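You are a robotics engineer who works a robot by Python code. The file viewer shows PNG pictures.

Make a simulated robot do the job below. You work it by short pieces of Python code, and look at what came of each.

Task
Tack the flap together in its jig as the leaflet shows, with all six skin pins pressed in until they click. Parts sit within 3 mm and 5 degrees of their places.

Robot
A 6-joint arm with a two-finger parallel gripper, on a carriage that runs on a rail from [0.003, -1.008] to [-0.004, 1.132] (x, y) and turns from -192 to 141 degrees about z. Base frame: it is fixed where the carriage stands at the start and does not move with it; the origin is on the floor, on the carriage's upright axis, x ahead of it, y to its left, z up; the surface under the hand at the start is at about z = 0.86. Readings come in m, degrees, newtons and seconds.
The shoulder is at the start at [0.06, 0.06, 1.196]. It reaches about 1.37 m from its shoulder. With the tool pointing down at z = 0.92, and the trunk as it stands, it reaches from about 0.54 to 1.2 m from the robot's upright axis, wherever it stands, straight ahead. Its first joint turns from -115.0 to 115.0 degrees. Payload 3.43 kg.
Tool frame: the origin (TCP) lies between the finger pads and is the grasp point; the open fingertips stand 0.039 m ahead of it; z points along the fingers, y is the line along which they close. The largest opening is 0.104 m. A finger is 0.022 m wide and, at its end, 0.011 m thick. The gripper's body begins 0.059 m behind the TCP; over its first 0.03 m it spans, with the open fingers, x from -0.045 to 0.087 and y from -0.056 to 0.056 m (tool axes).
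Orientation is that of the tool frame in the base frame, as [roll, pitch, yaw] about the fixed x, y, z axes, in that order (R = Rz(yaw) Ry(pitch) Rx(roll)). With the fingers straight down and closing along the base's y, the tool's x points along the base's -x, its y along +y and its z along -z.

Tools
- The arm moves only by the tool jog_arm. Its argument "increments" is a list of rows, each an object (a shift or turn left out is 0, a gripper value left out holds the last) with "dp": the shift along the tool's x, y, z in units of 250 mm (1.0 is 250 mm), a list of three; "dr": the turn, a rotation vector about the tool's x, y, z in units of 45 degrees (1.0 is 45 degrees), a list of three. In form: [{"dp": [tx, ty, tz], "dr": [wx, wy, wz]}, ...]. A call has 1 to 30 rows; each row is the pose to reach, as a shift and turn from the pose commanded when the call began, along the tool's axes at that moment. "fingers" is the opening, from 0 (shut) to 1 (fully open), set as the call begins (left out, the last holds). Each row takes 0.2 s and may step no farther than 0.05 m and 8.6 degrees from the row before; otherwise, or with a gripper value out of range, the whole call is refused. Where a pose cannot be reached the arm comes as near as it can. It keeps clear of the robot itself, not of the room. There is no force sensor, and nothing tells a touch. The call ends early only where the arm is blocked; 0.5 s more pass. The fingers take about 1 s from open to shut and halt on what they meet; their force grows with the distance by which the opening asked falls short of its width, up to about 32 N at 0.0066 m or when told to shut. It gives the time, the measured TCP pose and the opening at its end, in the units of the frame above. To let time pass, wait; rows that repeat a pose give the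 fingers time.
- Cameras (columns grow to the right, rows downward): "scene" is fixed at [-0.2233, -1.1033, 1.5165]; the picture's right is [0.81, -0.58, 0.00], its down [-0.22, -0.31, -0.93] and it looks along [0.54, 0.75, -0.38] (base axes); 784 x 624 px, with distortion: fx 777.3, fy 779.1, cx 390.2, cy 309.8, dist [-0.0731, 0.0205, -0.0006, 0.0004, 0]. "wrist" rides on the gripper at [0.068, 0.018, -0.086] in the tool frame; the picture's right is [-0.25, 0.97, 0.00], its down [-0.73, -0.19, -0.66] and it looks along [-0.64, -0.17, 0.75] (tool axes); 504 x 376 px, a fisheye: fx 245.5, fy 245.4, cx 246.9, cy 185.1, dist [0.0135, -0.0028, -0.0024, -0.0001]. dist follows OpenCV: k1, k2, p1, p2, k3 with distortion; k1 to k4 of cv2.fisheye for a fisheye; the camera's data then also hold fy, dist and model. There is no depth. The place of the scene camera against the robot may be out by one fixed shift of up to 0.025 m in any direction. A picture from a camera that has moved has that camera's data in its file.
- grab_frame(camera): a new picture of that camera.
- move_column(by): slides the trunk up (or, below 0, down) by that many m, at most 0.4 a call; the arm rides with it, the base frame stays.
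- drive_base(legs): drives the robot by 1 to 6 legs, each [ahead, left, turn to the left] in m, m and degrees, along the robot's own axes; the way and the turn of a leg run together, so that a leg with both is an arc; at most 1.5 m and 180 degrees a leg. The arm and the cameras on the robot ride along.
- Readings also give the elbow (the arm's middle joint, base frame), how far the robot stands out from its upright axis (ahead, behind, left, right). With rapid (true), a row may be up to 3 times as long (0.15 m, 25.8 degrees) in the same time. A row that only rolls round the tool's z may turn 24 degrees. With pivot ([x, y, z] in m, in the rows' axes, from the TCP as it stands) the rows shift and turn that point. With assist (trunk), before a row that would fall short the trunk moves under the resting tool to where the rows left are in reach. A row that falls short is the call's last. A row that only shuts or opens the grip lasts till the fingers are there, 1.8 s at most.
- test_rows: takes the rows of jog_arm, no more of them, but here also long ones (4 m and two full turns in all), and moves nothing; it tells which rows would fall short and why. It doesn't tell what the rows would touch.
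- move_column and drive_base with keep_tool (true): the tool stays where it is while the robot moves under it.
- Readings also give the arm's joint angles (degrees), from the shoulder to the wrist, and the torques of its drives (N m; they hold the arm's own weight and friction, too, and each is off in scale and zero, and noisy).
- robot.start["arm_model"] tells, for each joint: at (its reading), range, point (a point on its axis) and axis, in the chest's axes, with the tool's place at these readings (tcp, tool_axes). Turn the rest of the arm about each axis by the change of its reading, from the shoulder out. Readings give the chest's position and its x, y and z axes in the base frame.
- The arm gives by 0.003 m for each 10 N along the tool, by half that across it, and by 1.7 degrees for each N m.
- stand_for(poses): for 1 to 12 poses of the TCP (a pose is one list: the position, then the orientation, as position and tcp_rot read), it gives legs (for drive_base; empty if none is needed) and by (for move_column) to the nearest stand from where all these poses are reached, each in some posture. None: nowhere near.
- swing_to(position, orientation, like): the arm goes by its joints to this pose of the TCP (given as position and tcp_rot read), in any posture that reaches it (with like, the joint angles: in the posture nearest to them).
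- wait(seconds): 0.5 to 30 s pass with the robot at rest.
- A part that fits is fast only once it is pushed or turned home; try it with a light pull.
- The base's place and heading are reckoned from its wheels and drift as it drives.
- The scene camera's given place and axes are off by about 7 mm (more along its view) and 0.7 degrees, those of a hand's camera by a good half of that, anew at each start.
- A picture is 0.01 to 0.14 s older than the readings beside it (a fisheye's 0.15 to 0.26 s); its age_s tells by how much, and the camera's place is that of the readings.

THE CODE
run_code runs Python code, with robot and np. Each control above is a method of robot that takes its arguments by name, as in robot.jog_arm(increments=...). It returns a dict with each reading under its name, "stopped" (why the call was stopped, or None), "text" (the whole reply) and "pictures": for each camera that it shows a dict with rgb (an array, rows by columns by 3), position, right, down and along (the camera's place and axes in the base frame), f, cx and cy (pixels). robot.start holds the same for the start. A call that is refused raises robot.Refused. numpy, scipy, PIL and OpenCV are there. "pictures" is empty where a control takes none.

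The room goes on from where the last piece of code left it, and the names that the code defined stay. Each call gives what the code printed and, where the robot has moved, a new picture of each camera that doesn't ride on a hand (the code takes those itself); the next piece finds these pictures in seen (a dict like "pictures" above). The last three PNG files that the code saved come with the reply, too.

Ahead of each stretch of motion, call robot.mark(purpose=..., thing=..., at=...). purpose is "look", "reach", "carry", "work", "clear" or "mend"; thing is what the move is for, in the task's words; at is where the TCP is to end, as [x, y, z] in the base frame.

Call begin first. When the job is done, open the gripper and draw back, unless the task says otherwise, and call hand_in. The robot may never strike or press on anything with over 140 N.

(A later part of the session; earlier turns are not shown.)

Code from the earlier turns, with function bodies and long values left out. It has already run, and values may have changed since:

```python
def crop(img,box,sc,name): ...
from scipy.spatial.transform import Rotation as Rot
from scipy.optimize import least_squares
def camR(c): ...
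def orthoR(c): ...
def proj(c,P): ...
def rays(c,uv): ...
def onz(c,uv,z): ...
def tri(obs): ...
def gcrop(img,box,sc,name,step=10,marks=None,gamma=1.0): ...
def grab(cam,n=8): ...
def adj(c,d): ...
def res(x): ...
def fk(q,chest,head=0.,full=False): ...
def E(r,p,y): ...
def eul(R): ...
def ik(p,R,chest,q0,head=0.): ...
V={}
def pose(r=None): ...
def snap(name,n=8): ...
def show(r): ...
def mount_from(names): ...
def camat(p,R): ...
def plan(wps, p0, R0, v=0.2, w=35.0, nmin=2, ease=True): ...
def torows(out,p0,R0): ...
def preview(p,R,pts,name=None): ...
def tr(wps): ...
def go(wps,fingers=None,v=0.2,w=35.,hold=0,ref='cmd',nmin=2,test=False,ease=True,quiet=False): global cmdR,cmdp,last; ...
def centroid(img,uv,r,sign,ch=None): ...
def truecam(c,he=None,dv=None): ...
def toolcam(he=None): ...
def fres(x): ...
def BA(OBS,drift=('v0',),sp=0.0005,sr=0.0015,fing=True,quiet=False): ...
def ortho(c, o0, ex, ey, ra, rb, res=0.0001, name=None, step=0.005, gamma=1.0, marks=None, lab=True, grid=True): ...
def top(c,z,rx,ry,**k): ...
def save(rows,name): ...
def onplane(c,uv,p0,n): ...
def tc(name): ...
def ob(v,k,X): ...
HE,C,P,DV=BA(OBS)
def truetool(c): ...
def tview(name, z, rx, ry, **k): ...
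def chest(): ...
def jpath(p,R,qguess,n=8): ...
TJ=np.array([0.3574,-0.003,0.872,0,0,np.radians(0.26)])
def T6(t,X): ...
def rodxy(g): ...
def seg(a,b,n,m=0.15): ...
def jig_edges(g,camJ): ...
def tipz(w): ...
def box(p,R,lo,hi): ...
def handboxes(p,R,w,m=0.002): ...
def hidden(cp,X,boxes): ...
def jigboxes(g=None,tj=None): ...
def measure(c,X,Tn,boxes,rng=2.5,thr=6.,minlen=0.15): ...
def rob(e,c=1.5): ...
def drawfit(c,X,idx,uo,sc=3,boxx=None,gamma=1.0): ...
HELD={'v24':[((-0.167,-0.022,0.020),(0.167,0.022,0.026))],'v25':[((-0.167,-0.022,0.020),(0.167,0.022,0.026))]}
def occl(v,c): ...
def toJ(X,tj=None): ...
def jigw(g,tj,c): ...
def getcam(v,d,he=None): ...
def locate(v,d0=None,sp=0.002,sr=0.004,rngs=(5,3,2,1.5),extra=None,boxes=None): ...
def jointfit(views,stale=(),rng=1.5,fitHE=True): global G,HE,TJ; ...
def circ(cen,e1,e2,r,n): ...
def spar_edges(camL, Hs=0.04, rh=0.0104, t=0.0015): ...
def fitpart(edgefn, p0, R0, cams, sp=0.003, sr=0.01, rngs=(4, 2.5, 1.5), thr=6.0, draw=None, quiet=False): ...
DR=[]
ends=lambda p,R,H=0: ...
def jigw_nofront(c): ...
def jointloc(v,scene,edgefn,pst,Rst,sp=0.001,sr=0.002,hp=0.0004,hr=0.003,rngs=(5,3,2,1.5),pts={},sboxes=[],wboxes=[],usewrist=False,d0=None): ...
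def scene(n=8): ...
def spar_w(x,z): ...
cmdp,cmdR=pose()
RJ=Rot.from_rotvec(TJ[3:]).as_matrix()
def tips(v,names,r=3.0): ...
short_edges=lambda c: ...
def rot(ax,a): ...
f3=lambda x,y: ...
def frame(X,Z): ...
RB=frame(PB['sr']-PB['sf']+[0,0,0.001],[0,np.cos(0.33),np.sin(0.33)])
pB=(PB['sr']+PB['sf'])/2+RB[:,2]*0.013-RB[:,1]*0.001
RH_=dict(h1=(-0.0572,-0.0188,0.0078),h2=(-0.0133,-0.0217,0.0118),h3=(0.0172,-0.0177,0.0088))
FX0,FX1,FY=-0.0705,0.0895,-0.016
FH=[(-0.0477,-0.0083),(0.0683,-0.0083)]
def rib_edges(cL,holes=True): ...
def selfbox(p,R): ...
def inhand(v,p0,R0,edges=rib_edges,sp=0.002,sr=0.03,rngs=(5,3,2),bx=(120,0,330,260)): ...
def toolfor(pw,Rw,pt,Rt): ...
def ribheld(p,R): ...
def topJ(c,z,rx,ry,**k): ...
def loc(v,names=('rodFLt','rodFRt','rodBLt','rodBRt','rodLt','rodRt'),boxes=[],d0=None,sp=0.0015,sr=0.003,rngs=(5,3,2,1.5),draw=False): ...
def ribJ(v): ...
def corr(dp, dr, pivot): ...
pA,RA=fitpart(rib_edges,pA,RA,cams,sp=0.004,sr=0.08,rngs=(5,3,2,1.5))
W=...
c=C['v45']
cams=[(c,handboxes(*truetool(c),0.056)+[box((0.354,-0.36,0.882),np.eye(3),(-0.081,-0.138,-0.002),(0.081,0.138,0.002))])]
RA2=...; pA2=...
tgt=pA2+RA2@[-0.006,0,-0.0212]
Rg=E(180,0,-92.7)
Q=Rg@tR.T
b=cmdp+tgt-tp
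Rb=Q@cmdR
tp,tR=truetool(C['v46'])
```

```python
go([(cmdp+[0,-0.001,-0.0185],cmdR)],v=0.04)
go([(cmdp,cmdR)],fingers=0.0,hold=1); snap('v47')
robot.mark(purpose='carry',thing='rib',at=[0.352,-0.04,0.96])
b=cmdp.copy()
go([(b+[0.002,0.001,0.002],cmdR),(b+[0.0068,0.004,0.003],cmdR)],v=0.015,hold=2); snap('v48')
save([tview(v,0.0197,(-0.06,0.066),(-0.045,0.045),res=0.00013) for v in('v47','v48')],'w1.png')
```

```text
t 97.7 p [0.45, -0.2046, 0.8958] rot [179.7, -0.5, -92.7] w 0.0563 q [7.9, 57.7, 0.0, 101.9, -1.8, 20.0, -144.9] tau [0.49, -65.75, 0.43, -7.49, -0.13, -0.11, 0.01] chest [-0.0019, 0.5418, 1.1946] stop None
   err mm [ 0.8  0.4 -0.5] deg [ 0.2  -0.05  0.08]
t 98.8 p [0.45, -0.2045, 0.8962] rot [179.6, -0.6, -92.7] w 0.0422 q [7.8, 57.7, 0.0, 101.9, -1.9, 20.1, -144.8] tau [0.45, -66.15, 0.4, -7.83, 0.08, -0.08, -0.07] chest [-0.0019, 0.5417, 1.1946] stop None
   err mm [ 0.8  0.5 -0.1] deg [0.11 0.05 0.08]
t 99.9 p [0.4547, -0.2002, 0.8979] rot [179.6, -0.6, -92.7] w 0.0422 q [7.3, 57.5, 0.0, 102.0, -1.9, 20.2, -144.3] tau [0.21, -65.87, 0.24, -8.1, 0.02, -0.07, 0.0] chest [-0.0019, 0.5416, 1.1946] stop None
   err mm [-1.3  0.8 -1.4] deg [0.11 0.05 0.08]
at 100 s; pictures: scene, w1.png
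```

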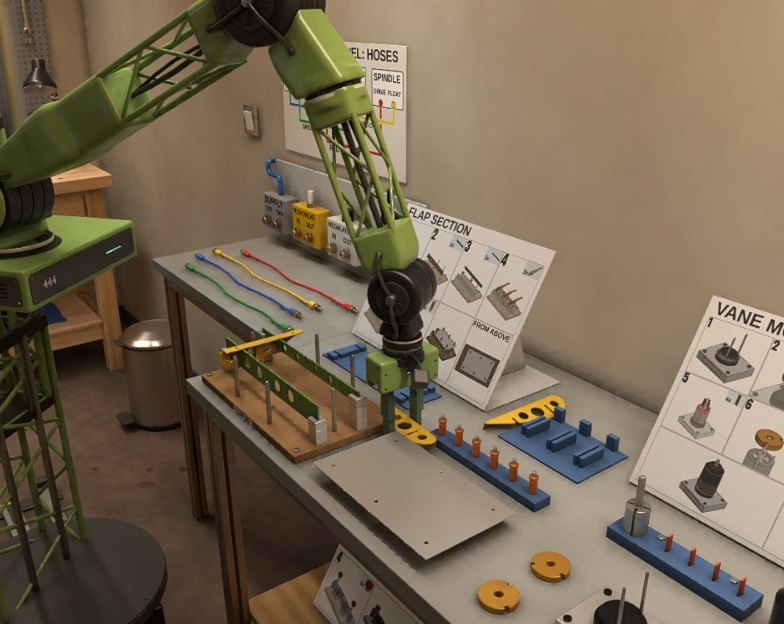

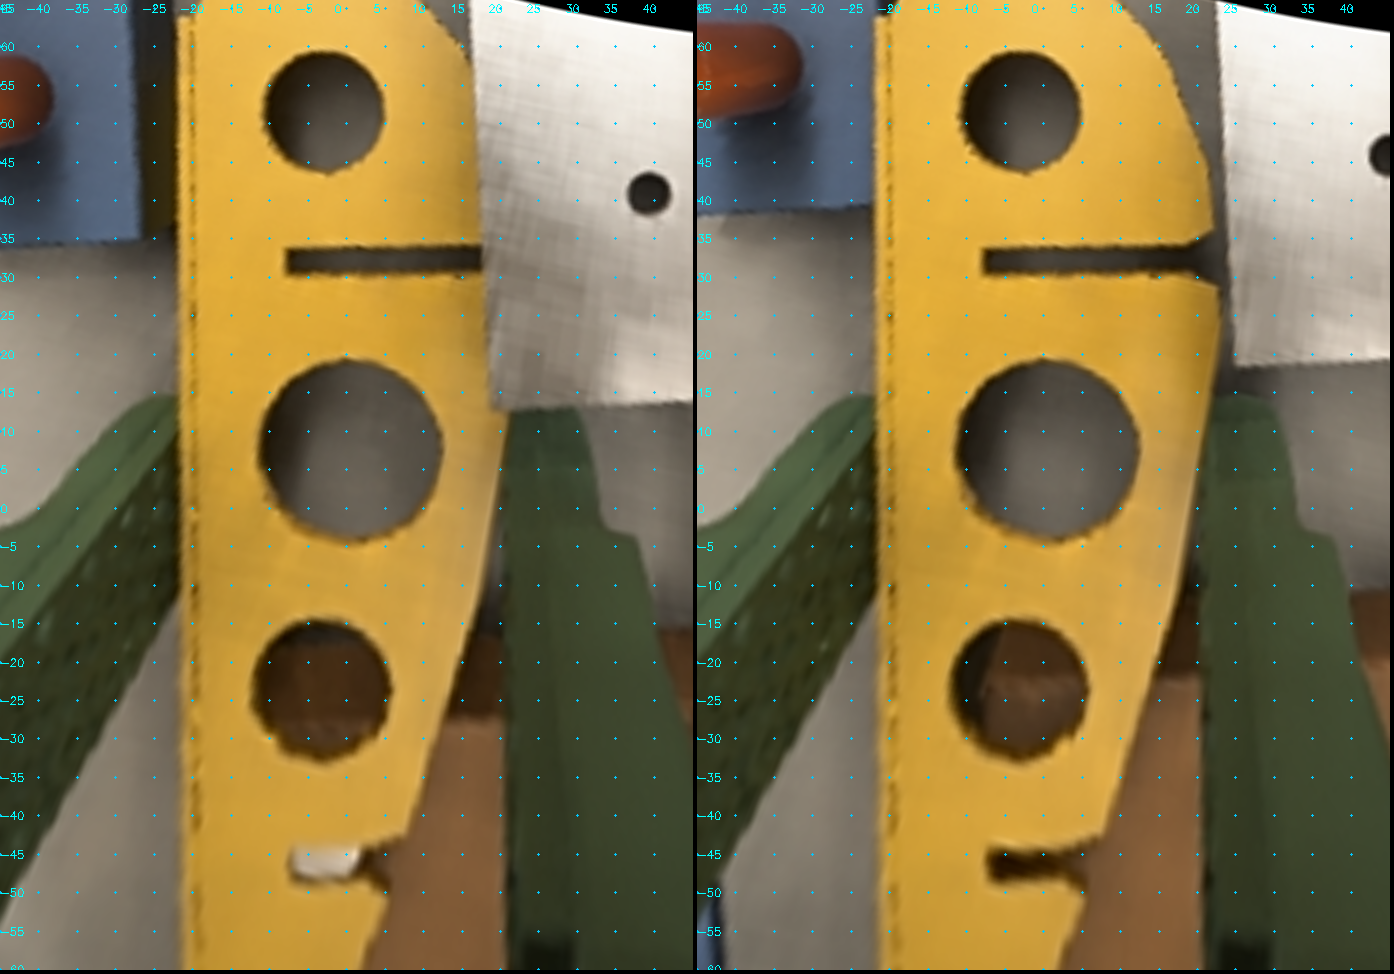

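```python
Rl=np.array([[-1,0,0],[0,0,-1],[0,-1,0]],float).T; pl=np.array([-0.0065,-0.0215,0.0184])
pl,Rl=inhand('v48',pl,Rl,sp=0.003,sr=0.04,bx=(150,0,310,260)); print(pl*1e3,Rl.T); save(DR,'w1.png')
ZS=0.0693
def laypose(yC,tilt,dz):
    Rw=rot('x',tilt); F=Rw@[0,-0.016,-0.002]
    return T6(TJ,[-0.0005,yC,ZS-F[2]+dz])[0],RJ@Rw
for dz in(0,0.04,0.06):
    tp,tR=toolfor(*laypose(-0.04,45,dz),pl,Rl); print(tp,eul(tR),ik(tp,tR,*[chest()[0]],[5,50,0,140,-30,-40,-30],chest()[1]),ik(tp,tR,chest()[0],[5,50,0,140,140,40,-170],chest()[1]))
```

```text
fit n [137] inl [94] med [0.45] d [0.38 0.09 2.07] [-6.6  -0.77 -0.77] sd [0.09 0.04 0.13] [0.56 0.14 0.05]
[ -6.1211 -21.4095  20.4683] [[-0.9998  0.0126 -0.0143]
 [ 0.0127 -0.1151 -0.9933]
 [-0.0141 -0.9933  0.1149]]
[ 0.3512 -0.0135  0.9503] [-128.4163    0.2054  179.172 ] (array([ -4.5,  57.8,   0. , 146. ,  35.2, -70.1, -72.5]), 0.0) (array([ -4.5,  57.8,   0. , 146. ,  35.2, -70.1, -72.5]), 0.0)
[ 0.3511 -0.0135  0.9903] [-128.4163    0.2054  179.172 ] (array([ -4.5,  53.1,   0. , 147. ,  36. , -67.1, -74.8]), 0.0) (array([ -4.5,  53.1,   0. , 147. ,  36. , -67.1, -74.8]), 0.0)
[ 0.3511 -0.0135  1.0103] [-128.4163    0.2054  179.172 ] (array([ -4.5,  50.7,   0. , 147. ,  36.8, -65. , -76.4]), 0.0021) (array([ -4.5,  50.7,   0. , 147. ,  36.8, -65. , -76.4]), 0.0021)
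at 100 s; pictures: w1.png
```

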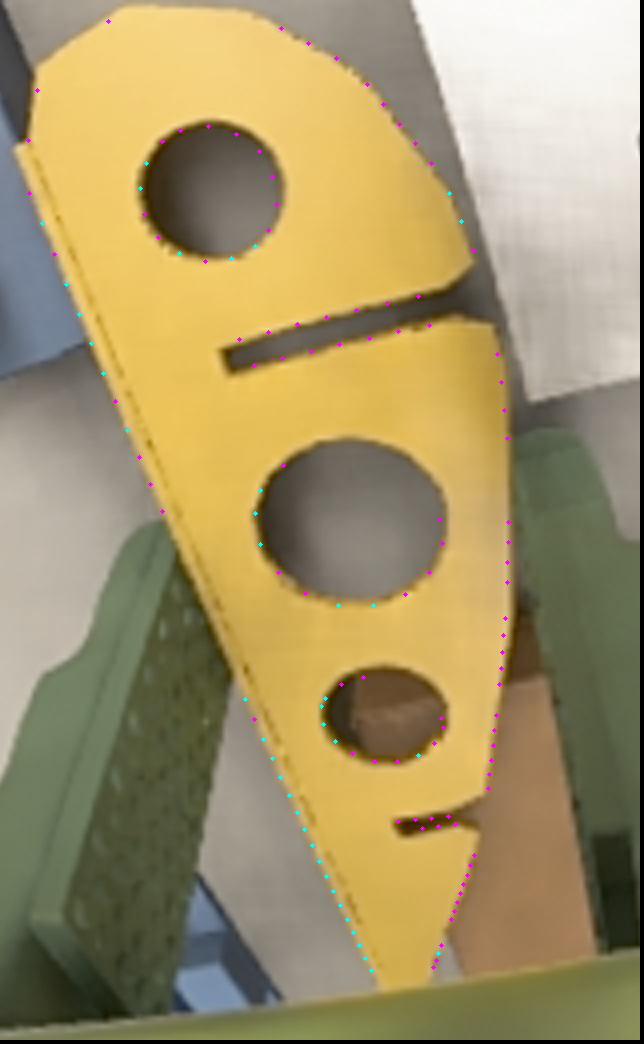

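```python
OUT=np.array([(-68.5,-1.8),(-76,-6),(-79.5,-17),(-77,-26),(-71.5,-33),(-63,-38.5),(-52,-43),(-42.7,-44.3),(-34.3,-45),(-30,-45),(-20,-43.3),(0,-39.5),(15,-35.5),(34.5,-29.5),(42.5,-26.8),(65,-16.5),(90,-5)])/1000.
SW=0.0018
def rib_edges(cL,holes=True):
    t=0.001; sy=1 if cL[1]>0 else -1; L=[]
    def web(X,Tn,out):
        X=X.copy(); rim=((cL-X)*out).sum(1)>0; X[:,1]=np.where(rim,-sy*t,sy*t); L.append((X,Tn))
    for i in range(len(OUT)-1):
        if i in(7,13): continue
        a=np.array([OUT[i][0],0,OUT[i][1]]);b=np.array([OUT[i+1][0],0,OUT[i+1][1]]); X,Tn=seg(a,b,NS[i],0.15)
        web(X,Tn,np.stack([Tn[:,2],0*Tn[:,0],-Tn[:,0]],1))
    for x,zb in((-0.0385,-0.041),(0.0385,-0.0245)):
        for s in(1,-1):
            X,Tn=seg((x+s*SW,0,-0.014),(x+s*SW,0,zb),7 if x<0 else 4,0.12); web(X,Tn,np.tile([-s,0,0],(len(X),1)))
        X,Tn=seg((x-SW,0,-0.014),(x+SW,0,-0.014),2,0.4); web(X,Tn,np.tile([0,0,-1],(2,1)))
    for x,z,r in RH_.values():
        X,Tn=circ((x,0,z),(1,0,0),(0,0,1),r,20); web(X,Tn,np.array([x,0,z])-X)
    if cL[2]>0 or cL[1]<0: L.append(seg((FX0,FY,-0.002 if(cL[1]<FY and cL[2]>0) else 0),(FX1,FY,-0.002 if(cL[1]<FY and cL[2]>0) else 0),40,0.02))
    if not(cL[2]>0 and cL[1]>0 and cL[1]>2*cL[2]): L.append(seg((FX0+0.003,t,0),(FX1,t,0),40,0.02))
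    if cL[2]>0.01:
        for x,o in((FX0,-1),(FX1,1)):
            z=-0.002 if (cL[0]-x)*o>0 else 0; L.append(seg((x,FY,z),(x,-t,z),5,0.15))
        for x,y in FH: L.append(circ((x,y,-0.0005),(1,0,0),(0,1,0),0.0026,10))
    return np.vstack([l[0] for l in L]),np.vstack([l[1] for l in L])
NS=[max(2,int(np.linalg.norm(OUT[i+1]-OUT[i])/0.003)) for i in range(len(OUT)-1)]
def getpar(): return np.r_[OUT.ravel(),np.array(list(RH_.values())).ravel(),SW]
def setpar(x):
    global OUT,RH_,SW
    n=OUT.size; OUT=x[:n].reshape(-1,2).copy(); RH_=dict(zip(('h1','h2','h3'),x[n:n+9].reshape(3,3).copy())); SW=x[-1]
t48=toolcam(); t48['rgb']=V['v48']['rgb']
SKB=[box((0.3525,-0.36,0.882),np.eye(3),(-0.0795,-0.139,-0.002),(0.0795,0.139,0.002))]
hb=lambda c,v:handboxes(*truetool(c),V[v]['gw'],0.001)
Rl=np.array([[-1,0,0],[0,0,-1],[0,-1,0]],float).T; pl=np.array([-0.0065,-0.0215,0.0184])
pB,RB=fitpart(rib_edges,pB,RB,[(tc(v),hb(tc(v),v)) for v in('v38','v41')],sp=0.004,sr=0.06,rngs=(5,3,2))
items=[[pl,Rl,[(t48,hb(t48,'v48'))],0.02],[pA2,RA2,[(C['v45'],hb(C['v45'],'v45')+SKB)],0.02],[pA2,RA2,[(C['v46'],hb(C['v46'],'v46')+SKB)],0.02],[pB,RB,[(tc('v38'),hb(tc('v38'),'v38'))],0.03]]
for rng in(4,2.5,1.5):
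    x0=getpar(); ms=[]
    for p,R,cams,s in items:
        c,Bx=cams[0]; cl=(c['position']-p)@R; X,Tn=rib_edges(cl); ms.append((cl,)+measure(c,X@R.T+p,Tn@R.T,Bx,rng))
    def f(x):
        setpar(x[:len(x0)]); r=[(x[:len(x0)]-x0)/0.0015]
        for (p,R,cams,s),(cl,idx,uo,n),d in zip(items,ms,x[len(x0):].reshape(-1,6)):
            X,_=rib_edges(cl); r+=[rob(((proj(cams[0][0],X[idx]@(Rot.from_rotvec(d[3:]).as_matrix()@R).T+p+d[:3])-uo)*n).sum(1)/max(0.3,rng/5)),d[:3]/0.003,d[3:]/s]
        return np.concatenate(r)
    o=least_squares(f,np.r_[x0,np.zeros(6*len(items))],x_scale=1e-3,max_nfev=15); setpar(o.x[:len(x0)])
    for it,d in zip(items,o.x[len(x0):].reshape(-1,6)): it[0]=it[0]+d[:3]; it[1]=Rot.from_rotvec(d[3:]).as_matrix()@it[1]
print(np.round(OUT*1e3,1).tolist(),{k:np.round(v*1e3,1) for k,v in RH_.items()},SW)
for it in items: print(it[0],it[1].T.round(3).tolist())
pl,Rl=inhand('v48',items[0][0],items[0][1],rngs=(2,1.5),bx=(150,0,310,260)); save(DR,'w1.png')
```

```text
fit n [184, 176] inl [151, 112] med [0.37, 0.53] d [ 0.42  1.08 -1.17] [-6.02  1.76  1.66] sd [0.1  0.08 0.15] [0.41 0.11 0.08]
[[-68.6, -1.6], [-78.6, -5.8], [-81.1, -17.1], [-76.6, -27.7], [-70.6, -33.6], [-64.7, -38.5], [-51.5, -43.1], [-43.2, -46.7], [-34.2, -46.6], [-31.3, -45.3], [-19.8, -43.1], [2.8, -38.9], [14.8, -34.9], [34.1, -28.4], [42.1, -26.3], [64.4, -15.5], [89.3, -3.7]] {'h1': array([-58.1, -19. ,   8.2]), 'h2': array([-13.8, -22. ,  12.3]), 'h3': array([ 16.2, -17.9,   9.3])} 0.00213797730970953
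[-0.0072 -0.0213  0.0201] [[-0.999, 0.02, -0.039], [0.038, -0.025, -0.999], [-0.021, -0.999, 0.024]]
[ 0.4725 -0.2017  0.8738] [[0.038, 0.998, 0.041], [0.019, -0.042, 0.999], [0.999, -0.037, -0.021]]
[ 0.4721 -0.2001  0.8725] [[0.029, 0.999, 0.037], [0.027, -0.038, 0.999], [0.999, -0.028, -0.029]]
[ 0.661  -0.2752  0.875 ] [[-1.0, -0.004, 0.012], [0.012, -0.246, 0.969], [-0.001, 0.969, 0.246]]
fit n [141] inl [127] med [0.22] d [-0.01 -0.03  0.11] [-0.33 -0.02 -0.04] sd [0.04 0.03 0.1 ] [0.36 0.09 0.04]
at 100 s; pictures: w1.png
```

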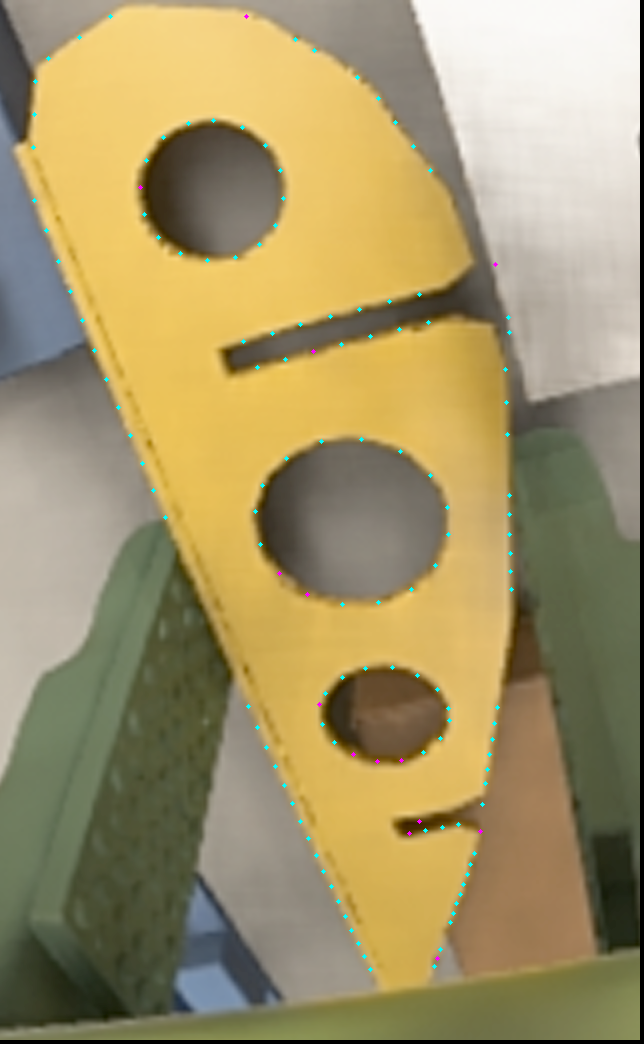

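```python
OUT[7]=(-0.0427,-0.044);OUT[8]=(-0.0343,-0.0447);OUT[9]=(-0.030,-0.0447)
Rl=np.array([[-1,0,0],[0,0,-1],[0,-1,0]],float).T; pl=np.array([-0.0068,-0.0215,0.019])
lev=lambda R:frame([R[0,0],R[1,0],0],R[:,2])
items=[[pl,Rl,items[0][2],np.array([0.02,0.01,0.002])],[pA2,lev(RA2),items[1][2],0.008],[pA2,lev(RA2),items[2][2],0.008],[pB,lev(RB),items[3][2],np.array([0.03,0.004,0.03])]]
x0=getpar(); D=np.zeros((4,6))
for rng in(4,2.5,1.5):
    ms=[]
    for (p,R,cams,s),d in zip(items,D):
        p=p+d[:3];R=Rot.from_rotvec(d[3:]).as_matrix()@R
        c,Bx=cams[0]; cl=(c['position']-p)@R; X,Tn=rib_edges(cl); idx,uo,n=measure(c,X@R.T+p,Tn@R.T,Bx,rng); k=~((X[idx,0]>-0.052)&(X[idx,0]<-0.028)&(X[idx,2]<-0.042)); ms.append((cl,idx[k],uo[k],n[k]))
    o=least_squares(f,np.r_[getpar(),D.ravel()],x_scale=1e-3,max_nfev=15); setpar(o.x[:len(x0)]); D=o.x[len(x0):].reshape(-1,6)
print(np.round(OUT*1e3,1).tolist(),{k:np.round(v*1e3,1) for k,v in RH_.items()},SW,o.cost)
res_=[(it[0]+d[:3],Rot.from_rotvec(d[3:]).as_matrix()@it[1]) for it,d in zip(items,D)]
for p,R in res_: print(p,R.T.round(3).tolist())
pl,Rl=res_[0]; pB,RB=res_[3]
b=cmdp.copy()
go([(b+[0.001,0.001,0.012],cmdR),(b+[0.001,0.004,0.035],cmdR)],v=0.04)
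last=robot.move_column(by=0.1); show(last); cmdp,cmdR=pose(); snap('v49')
tp,tR=toolfor(*laypose(-0.038,45,0.05),pl,Rl)
W=jpath(tp,tR,[-4,60,0,143,35,-70,-72],10); print([np.round(p,3).tolist() for p,R in W]); go(W,test=True,v=0.15,w=32);
```

```text
[[-68.7, -1.4], [-78.1, -5.9], [-80.4, -17.1], [-75.8, -28.0], [-70.2, -33.1], [-64.7, -37.9], [-51.3, -42.6], [-42.7, -44.0], [-34.3, -44.7], [-30.0, -44.8], [-19.9, -42.9], [2.8, -38.8], [14.9, -34.9], [34.1, -28.6], [42.2, -26.6], [64.6, -16.0], [89.7, -4.2]] {'h1': array([-57.8, -18.8,   8.1]), 'h2': array([-13.9, -21.9,  12.2]), 'h3': array([ 16.4, -17.9,   9.3])} 0.002161842270665895 231.1645110054292
[-0.0066 -0.0212  0.0198] [[-1.0, 0.012, -0.017], [0.016, -0.026, -1.0], [-0.012, -1.0, 0.025]]
[ 0.4723 -0.2023  0.8743] [[0.043, 0.999, 0.02], [0.048, -0.022, 0.999], [0.998, -0.042, -0.049]]
[ 0.472  -0.2006  0.8728] [[0.035, 0.999, 0.02], [0.046, -0.022, 0.999], [0.998, -0.034, -0.047]]
[ 0.6618 -0.2749  0.8742] [[-1.0, 0.005, 0.001], [-0.0, -0.257, 0.966], [0.005, 0.966, 0.257]]
t 101.4 p [0.4582, -0.1965, 0.9334] rot [179.6, -0.6, -92.7] w 0.0422 q [7.1, 54.8, 0.0, 102.7, -1.7, 22.2, -144.3] tau [0.67, -65.02, 0.21, -8.14, 0.01, -0.03, -0.05] chest [-0.0019, 0.5416, 1.1946] stop None
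   err mm [ 1.2  0.5 -0.9] deg [0.11 0.05 0.08]
t 103.2 p [0.4575, -0.1978, 1.0316] rot [179.6, -0.6, -92.7] w 0.0422 q [7.1, 54.8, 0.0, 102.7, -1.7, 22.2, -144.3] tau [0.6, -64.86, 0.01, -7.72, 0.02, -0.05, -0.01] chest [-0.0015, 0.5422, 1.2963] stop None
[[0.465, -0.175, 1.009], [0.468, -0.153, 0.991], [0.467, -0.132, 0.976], [0.46, -0.112, 0.966], [0.449, -0.094, 0.96], [0.434, -0.076, 0.958], [0.416, -0.059, 0.961], [0.395, -0.043, 0.97], [0.373, -0.027, 0.984], [0.351, -0.012, 1.003]]
16 every row is in reach
at 103 s; pictures: scene
```

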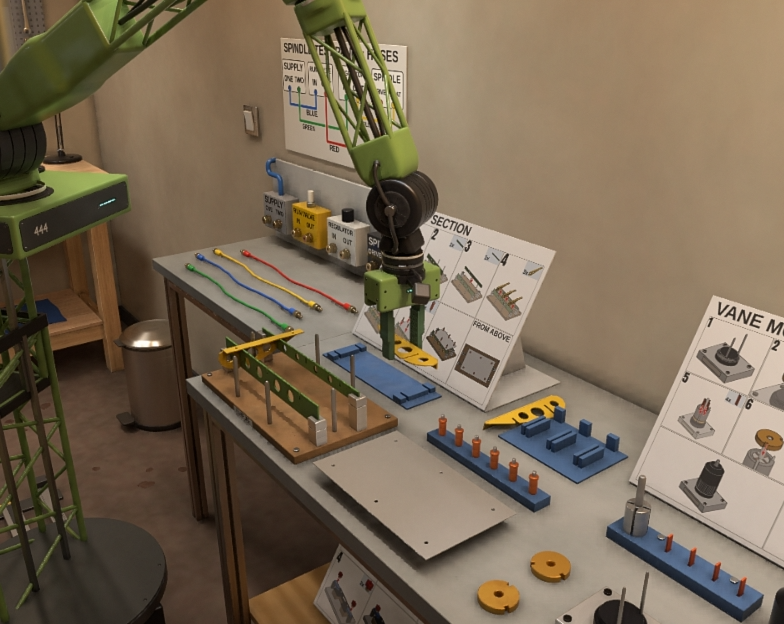

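```python
def wpath(p1,R1,qguess,n=10,via=None,bump=0.0):
    ch,h=chest(); q0,_=ik(cmdp,cmdR,ch,last['joint angles'],h); q1,e=ik(np.array(p1),R1,ch,qguess,h); assert e<2e-3,e
    p0=cmdp.copy(); p1=np.array(p1,float); W=[]
    for t in np.arange(1,n+1)/n:
        p=p0+(p1-p0)*t if via is None else (1-t)**2*p0+2*t*(1-t)*np.array(via)+t*t*p1
        p=p+np.array([0,0,bump*np.sin(np.pi*t)]); q=q0+(q1-q0)*t
        def f(x):
            qq=q.copy(); qq[[0,1,3]]=x; return fk(qq,ch,h)[0]-p
        q[[0,1,3]]=least_squares(f,q[[0,1,3]]).x; W.append(fk(q,ch,h))
    W[-1]=(p1,R1); return W
def ribpts(): return np.array([[x,y,z] for x,z in list(OUT)+[(FX0,0),(FX1,0)] for y in((0,) if z<-0.001 else (0,FY))])
W=wpath(tp,tR,[-4,60,0,143,35,-70,-72],bump=0.025)
print([round(float(((ribpts()@Rl.T+pl)@R.T+p)[:,2].min()),3) for p,R in W])
go(W,v=0.15,w=32,hold=3); snap('v50')
gcrop(V['v50']['rgb'],(0,0,504,280),3,'w1.png',step=50)
```

```text
[0.998, 1.001, 1.004, 1.006, 1.007, 1.007, 1.005, 0.995, 0.984, 0.973]
t 107.2 p [0.35, -0.0121, 1.0051] rot [-133.6, 0.0, 179.2] w 0.0422 q [-3.6, 61.0, 0.0, 144.1, 32.5, -66.4, -71.8] tau [0.77, -56.99, 0.51, 4.33, 0.26, -0.94, -0.05] chest [-0.0015, 0.5421, 1.2963] stop None
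   err mm [-0.6 -0.3  2.4] deg [ 0.04 -0.03  0.09]
at 107 s; pictures: scene, w1.png
```

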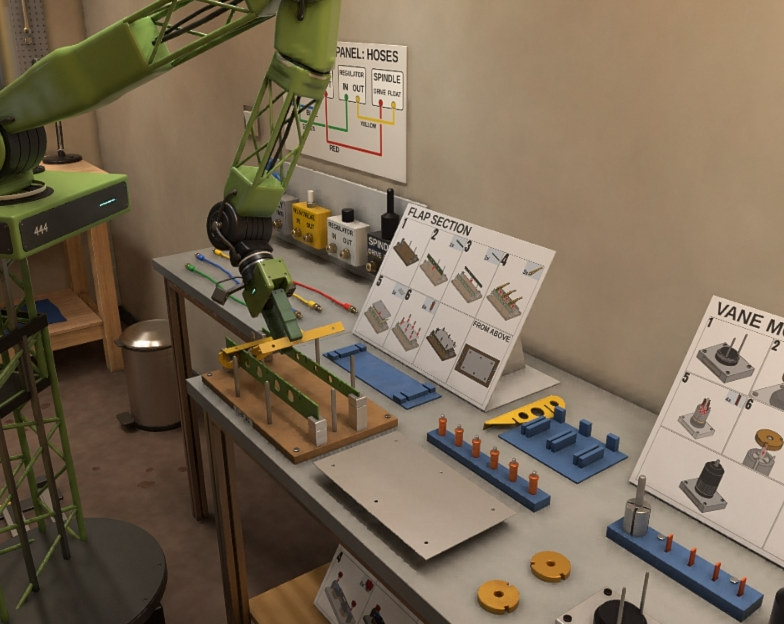

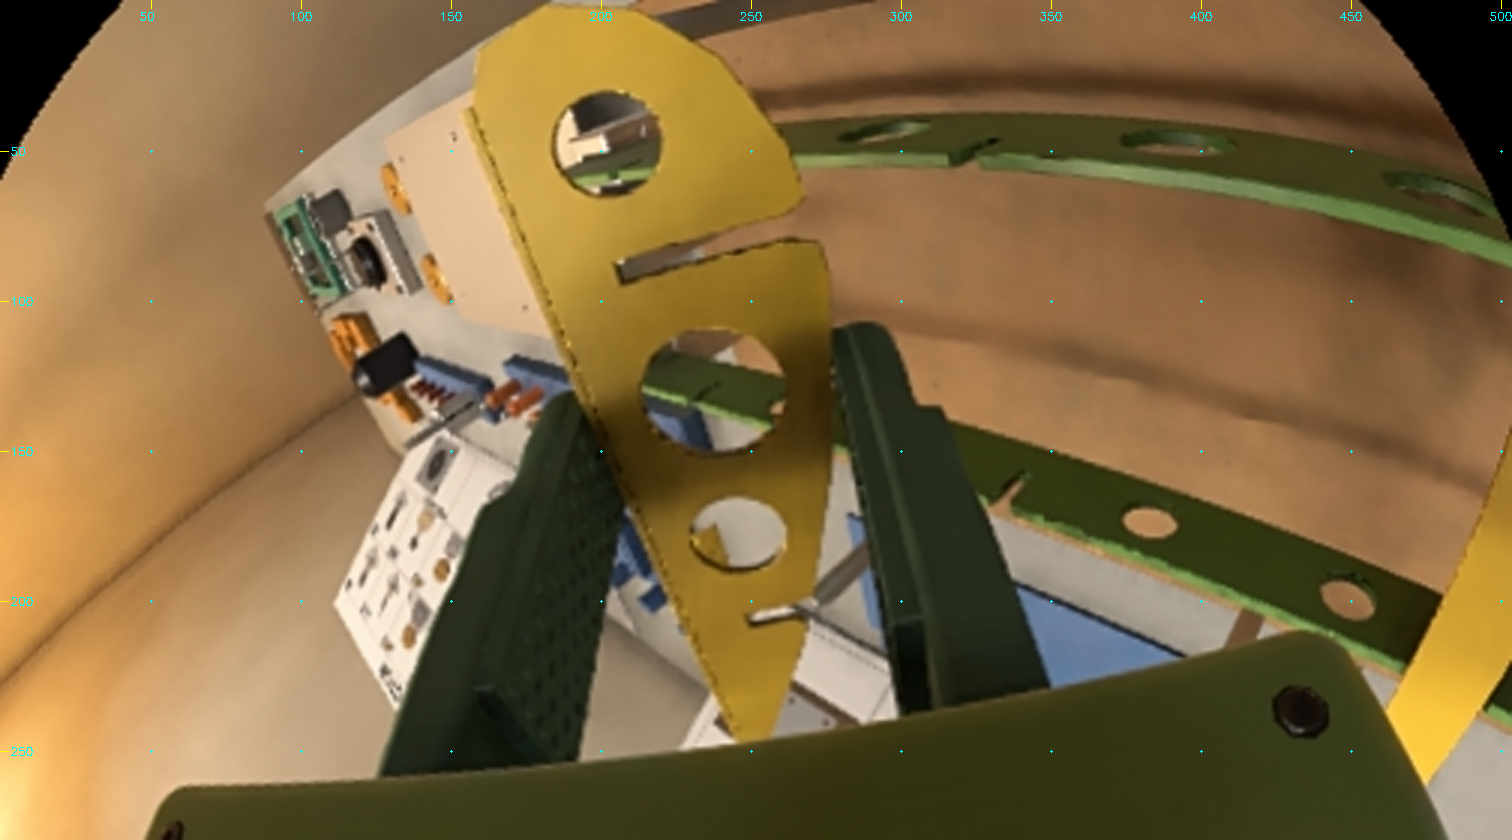

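```python
def spar_edges(camL,Hs=0.04,rh=0.0104,t=0.0015,topboth=False,notch=False):
    sx=np.sign(camL[0]); L=[]
    L.append(seg((-sx*t if camL[2]>Hs else sx*t,-0.165,Hs),(-sx*t if camL[2]>Hs else sx*t,0.165,Hs),60,0.01))
    if topboth and camL[2]>Hs: L.append(seg((sx*t,-0.165,Hs),(sx*t,0.165,Hs),60,0.01))
    L.append(seg((sx*t if camL[2]>0 else -sx*t,-0.145,0),(sx*t if camL[2]>0 else -sx*t,0.145,0),50,0.01))
    for sy in(1,-1):
        f=-sx if sy*camL[1]>0.165 else sx; L.append(seg((f*t,sy*0.165,0.016),(f*t,sy*0.165,Hs),5,0.1))
    for y in(-0.078,-0.032,0.032,0.078):
        X,Tn=circ((0,y,Hs/2),(0,1,0),(0,0,1),rh,16); out=X-np.array([0,y,Hs/2]); near=((camL-X)*out).sum(1)>0
        X[:,0]=np.where(near,sx*t,-sx*t); L.append((X,Tn))
    if notch and camL[2]>Hs:
        for y in(-0.11,0,0.11):
            for s in(1,-1): L.append(seg((-t,y+s*0.0028,Hs),(t,y+s*0.0028,Hs),2,0.4))
    X=np.vstack([l[0] for l in L]);Tn=np.vstack([l[1] for l in L])
    k=~((abs(X[:,2]-Hs)<1e-6)&(abs(Tn[:,1])>0.9)&(np.min(abs(X[:,1:2]-np.array([-0.11,0,0.11])),1)<0.0045))
    return X[k],Tn[k]
TE=lambda c:spar_edges(c,0.04,0.0104,topboth=True,notch=True); SE=lambda c:spar_edges(c,0.024,0.0062,topboth=True,notch=True)
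def heldb(v):
    p,R=truetool(C[v]); return handboxes(p,R,V[v]['gw'])[1:]+[box(p,R,lo,hi) for lo,hi in HELD.get(v,[])]+jigboxes()
cams=[(C[v],heldb(v)) for v in('v42','v43','v44')]
SP1=fitpart(TE,*spar_w(-0.0385,0.029),cams,sp=0.001,sr=np.array([0.002,0.02,0.002]),rngs=(2,1.5)); print(ends(*SP1,0.04))
SP2=fitpart(SE,*spar_w(0.0385,0.045),cams,sp=0.001,sr=np.array([0.002,0.02,0.002]),rngs=(2,1.5)); print(ends(*SP2,0.024))
PARTS=[(TE,*SP1),(SE,*SP2)]
SPARBOX=[box(SP1[0],SP1[1],(-0.0008,-0.164,0.001),(0.0008,0.164,0.0393)),box(SP2[0],SP2[1],(-0.0008,-0.164,0.001),(0.0008,0.164,0.0233))]
def partsw(c):
    Xs=[];Ts=[]
    for fn,p,R in PARTS:
        X,Tn=fn((c['position']-p)@R); Xs.append(X@R.T+p);Ts.append(Tn@R.T)
    return np.vstack(Xs),np.vstack(Ts)
_jn=jigw_nofront
def jigw_nofront(c):
    X,Tn=_jn(c); X2,T2=partsw(c); return np.vstack([X,X2]),np.vstack([Tn,T2])
RIBBOX=SKB[:]+[box(TJ[:3],RJ,(-0.081,0.093,0.068),(0.091,0.112,0.073)),box(TJ[:3],RJ,(-0.081,0.108,0.025),(0.091,0.112,0.073))]
HELD['v50']=ribheld(pl,Rl)
im=loc('v50',sp=0.003,sr=0.004,rngs=(6,4,2.5,1.5),draw=True)
pl,Rl=inhand('v50',pl,Rl,sp=0.001,sr=0.01,rngs=(3,2,1.5),bx=(150,0,310,260))
def ribJ(v,pt,Rt):
    p,R=truetool(C[v]); pw,Rw=p+R@pt,R@Rt
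    J=lambda X:np.round(toJ(np.array(X)@Rw.T+pw)*1e3,1).tolist()
    print('origin',J([0,0,0]),'slot ends',J([[-0.0385,0,-0.014],[0.0385,0,-0.014]]),'mouths',J([[-0.0385,0,-0.044],[0.0385,0,-0.0275]]),'F',J([[-0.0385,FY,-0.002],[0.0385,FY,-0.002]]),'rot',np.round(Rot.from_matrix(RJ.T@Rw).as_euler('xyz',degrees=True),2)); return pw,Rw
ribJ('v50',pl,Rl); save([im],'w1.png')
```

```text
fit n [170, 107, 166] inl [141, 59, 101] med [0.2, 0.41, 0.39] d [-0.31  0.66  0.38] [ 0.03 -0.33  0.01] sd [0.03 0.07 0.1 ] [0.07 0.05 0.01]
[[ -39.0751  165.642    69.4594]
 [ -39.042     0.642    69.3787]
 [ -39.009  -164.358    69.2979]]
fit n [149, 162, 164] inl [134, 137, 142] med [0.23, 0.31, 0.24] d [-0.41  0.42 -0.11] [ 0.   -1.07 -0.02] sd [0.06 0.08 0.07] [0.04 0.11 0.03]
[[  37.6939  165.4204   68.879 ]
 [  37.6426    0.4204   68.8852]
 [  37.5912 -164.5796   68.8915]]
v50 n 156 inl 140 tips 0 d [-1.75  2.41 -1.93] [-0.34 -0.44 -0.11] sd [0.1  0.29 0.15] [0.1  0.05 0.04]
fit n [140] inl [111] med [0.29] d [-0.18  0.07  0.66] [-0.14  0.   -0.33] sd [0.05 0.03 0.11] [0.32 0.1  0.03]
origin [-0.1, -36.6, 133.6] slot ends [[-38.6, -27.0, 123.6], [38.4, -26.5, 123.7]] mouths [[-38.7, -5.8, 102.3], [38.4, -17.0, 114.2]] F [[-38.5, -46.8, 120.8], [38.5, -46.3, 121.0]] rot [44.88 -0.12  0.38]
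at 107 s; pictures: w1.png
```

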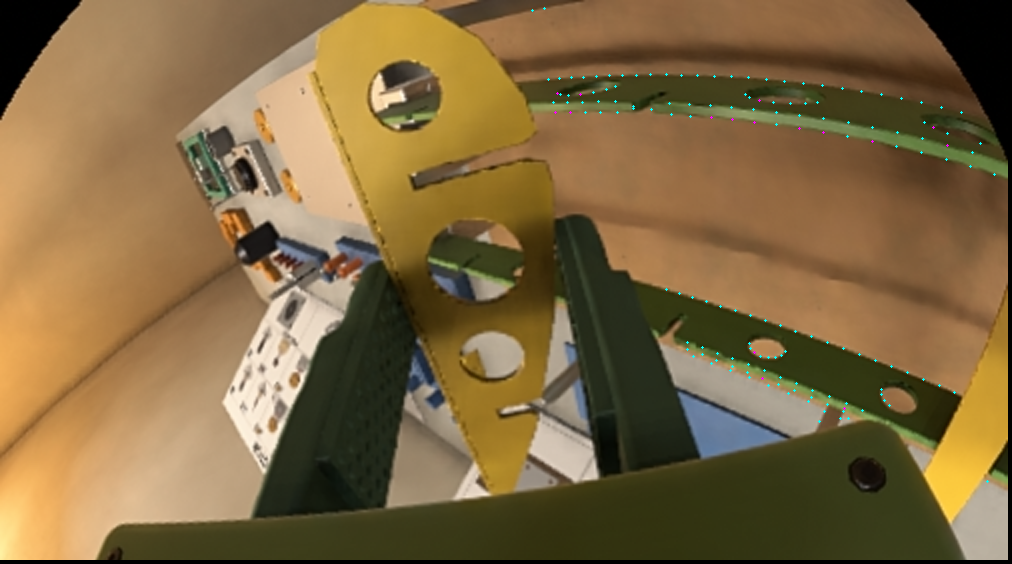

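```python
go([(cmdp+[-0.0012,-0.001,-0.027],cmdR)],v=0.04,hold=2); snap('v51'); HELD['v51']=HELD['v50']
loc('v51',d0=DV['v50'],sp=0.003,sr=0.004,rngs=(4,2.5,1.5)); ribJ('v51',pl,Rl)
gcrop(V['v51']['rgb'],(140,0,400,260),4,'w1.png',step=20,gamma=0.7)
```

```text
t 108.4 p [0.3499, -0.0121, 0.9774] rot [-133.6, 0.0, 179.2] w 0.0422 q [-3.3, 64.0, 0.0, 143.1, 31.9, -68.2, -70.7] tau [0.73, -57.75, 0.51, 4.92, 0.27, -1.01, 0.03] chest [-0.0015, 0.5423, 1.2963] stop None
   err mm [0.5 0.7 1.7] deg [ 0.04 -0.03  0.09]
v51 n 99 inl 86 tips 0 d [ 0.51  1.49 -1.43] [-0.14  0.07 -0.  ] sd [0.08 0.26 0.14] [0.11 0.05 0.05]
origin [-1.6, -37.8, 105.5] slot ends [[-40.2, -28.2, 95.7], [36.8, -27.6, 95.5]] mouths [[-40.4, -7.0, 74.5], [36.7, -18.0, 85.9]] F [[-40.0, -48.0, 92.9], [37.0, -47.4, 92.6]] rot [45.05  0.21  0.48]
at 108 s; pictures: scene, w1.png
```

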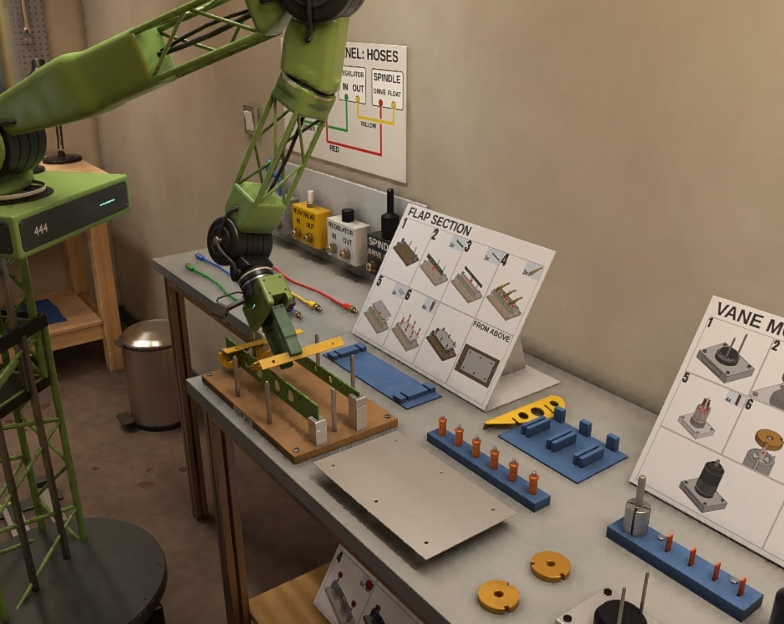

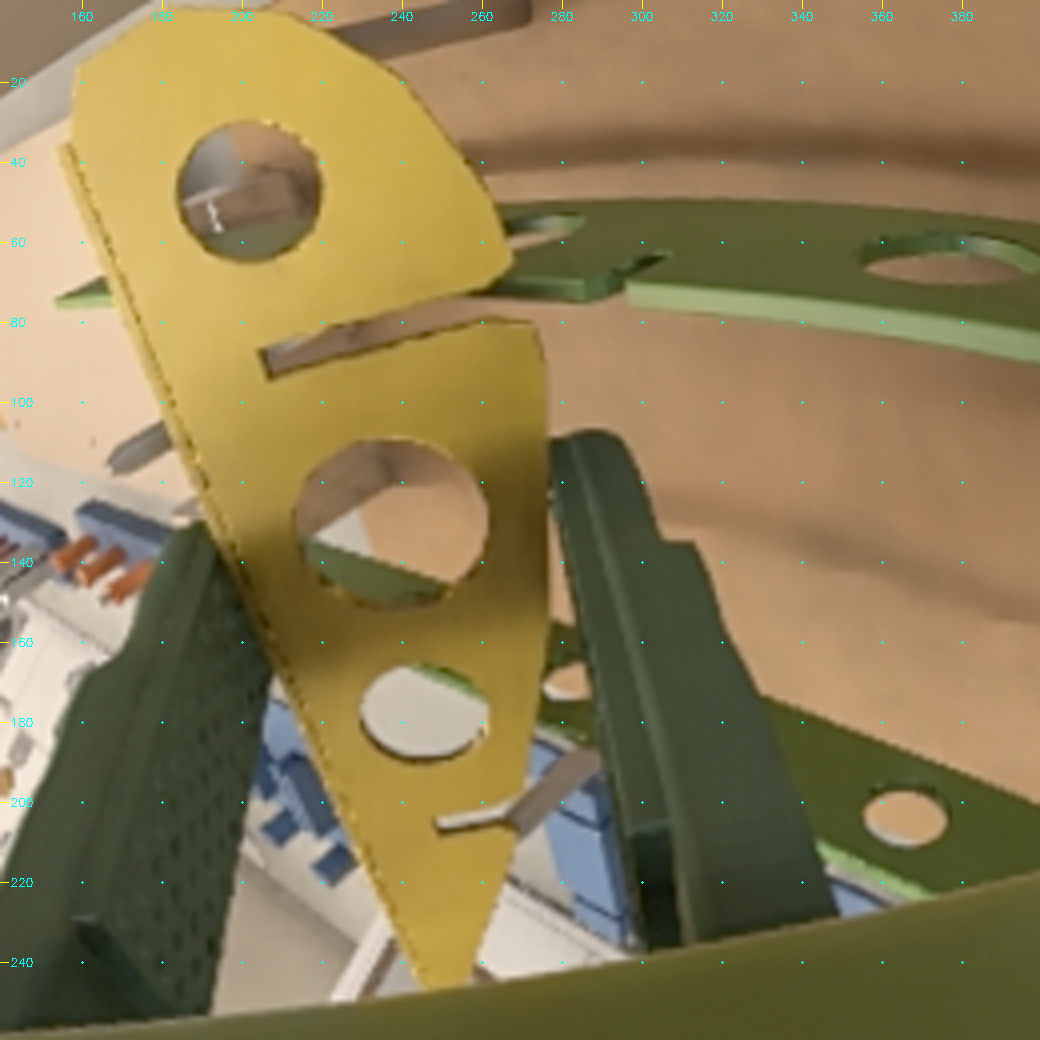

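```python
pw,Rw=ribJ('v51',pl,Rl); b,Rb=corr([1.2,0,0],[0,0,-0.3],pw)
go([(b+[0,0,-0.004],Rb),(b+[0,0,-0.0228],Rb)],v=0.025,hold=2); snap('v52'); HELD['v52']=HELD['v50']
loc('v52',d0=DV['v51'],sp=0.003,sr=0.004,rngs=(4,2.5,1.5)); pl2,Rl2=inhand('v52',pl,Rl,sp=0.001,sr=0.02,rngs=(3,2,1.5)); ribJ('v52',pl2,Rl2)
S1=scene()
save([gcrop(V['v52']['rgb'],(140,0,400,260),3,None,step=20,gamma=0.7),gcrop(S1['rgb'],(225,300,355,410),6,None)],'w1.png')
```

```text
origin [-1.6, -37.8, 105.5] slot ends [[-40.2, -28.2, 95.7], [36.8, -27.6, 95.5]] mouths [[-40.4, -7.0, 74.5], [36.7, -18.0, 85.9]] F [[-40.0, -48.0, 92.9], [37.0, -47.4, 92.6]] rot [45.05  0.21  0.48]
t 110.0 p [0.35, -0.0125, 0.9546] rot [-133.6, 0.0, 178.8] w 0.0422 q [-3.5, 66.2, 0.0, 141.8, 32.2, -68.8, -69.9] tau [0.82, -58.04, 0.27, 5.0, 0.3, -1.14, -0.02] chest [-0.0014, 0.5421, 1.2963] stop None
   err mm [-0.7  0.3  1.7] deg [ 0.04 -0.03 -0.01]
v52 n 120 inl 100 tips 1 d [-0.26  2.56 -1.11] [-0.22 -0.    0.03] sd [0.1  0.15 0.16] [0.06 0.05 0.03]
fit n [132] inl [105] med [0.33] d [ 0.12 -0.07 -1.07] [ 1.64  0.37 -0.06] sd [0.04 0.03 0.14] [0.42 0.1  0.04]
origin [-0.5, -37.0, 84.8] slot ends [[-39.0, -27.2, 75.1], [38.0, -27.6, 74.3]] mouths [[-39.2, -6.5, 53.3], [37.9, -18.3, 64.5]] F [[-39.2, -47.0, 72.8], [37.8, -47.4, 72.0]] rot [43.43  0.59 -0.29]
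at 110 s; pictures: scene, w1.png
```

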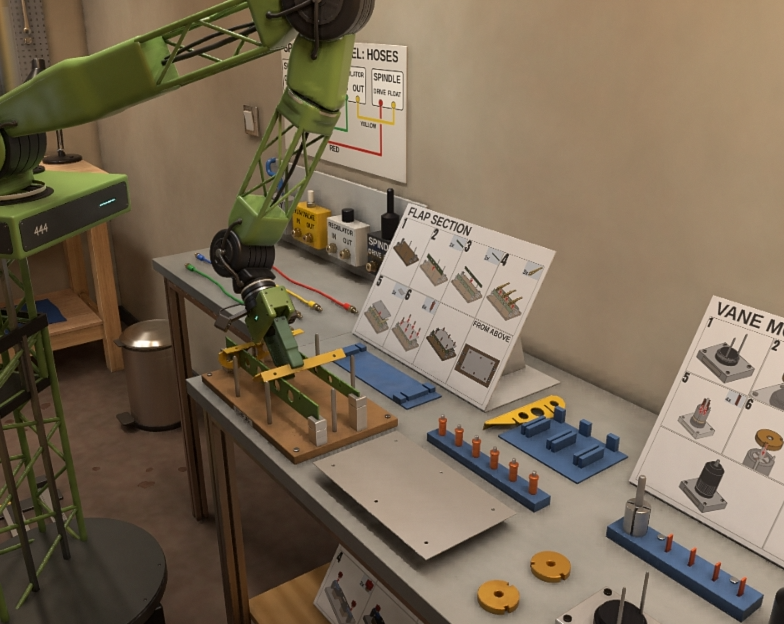

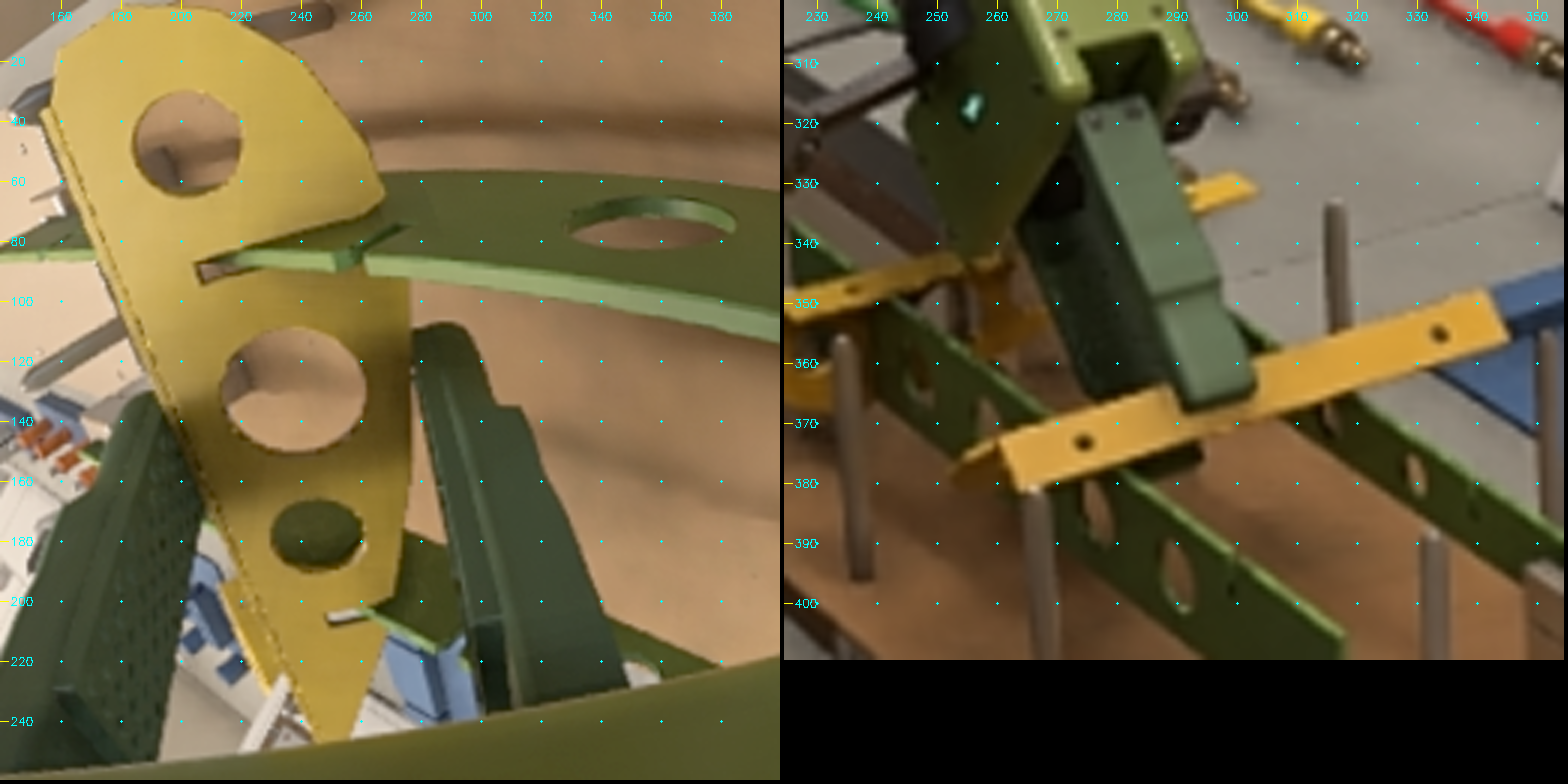

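```python
go([(cmdp+[0,0,-0.002],cmdR)],v=0.01,quiet=True)
robot.mark(purpose='clear',thing='rib',at=[0.35,0.01,0.985])
go([(cmdp,cmdR)],fingers=0.56,hold=0,quiet=True)
go([(cmdp-cmdR[:,2]*0.032,cmdR)],v=0.06,hold=2); snap('v53')
S1=scene()
save([gcrop(V['v53']['rgb'],(140,0,400,260),3,None,step=20,gamma=0.7),gcrop(S1['rgb'],(225,300,355,410),6,None)],'w1.png')
p0,R0=laypose(-0.039,37,0)
loc('v53',d0=DV['v52'],sp=0.003,sr=0.004,rngs=(4,2.5,1.5),boxes=[box(p0,R0,(-0.082,-0.017,-0.046),(0.092,0.003,0.002))])
DR.clear(); pH,RHg=fitpart(rib_edges,p0,R0,[(C['v53'],heldb('v53')+SPARBOX),(S1,heldb('v53')+SPARBOX)],sp=np.array([0.001,0.003,0.002]),sr=np.array([0.1,0.01,0.01]),rngs=(6,4,2.5,1.5),draw=[(3,(140,0,400,260)),(6,(225,300,355,410))])
print(toJ(pH)*1e3,Rot.from_matrix(RJ.T@RHg).as_euler('xyz',degrees=True)); save(DR,'w2.png')
```

```text
t 113.1 p [0.3507, 0.0112, 0.9751] rot [-133.7, -0.1, 178.8] w 0.0583 q [-5.6, 64.9, 0.0, 144.6, 33.4, -69.5, -68.1] tau [0.85, -57.27, 0.4, 5.24, 0.31, -1.03, 0.04] chest [-0.0015, 0.5422, 1.2963] stop None
   err mm [-0.5  0.8  2.2] deg [ 0.14  0.07 -0.01]
v53 n 196 inl 166 tips 1 d [ 0.33  1.85 -0.74] [-0.29 -0.11 -0.  ] sd [0.08 0.12 0.13] [0.04 0.05 0.02]
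fit n [166, 154] inl [133, 139] med [0.36, 0.24] d [ 0.25  1.54 -0.14] [1.24 0.16 0.69] sd [0.04 0.05 0.04] [0.24 0.04 0.06]
[ -0.2457 -37.461   80.3855] [38.2417  0.1443  0.6876]
at 113 s; pictures: scene, w1.png, w2.png
```

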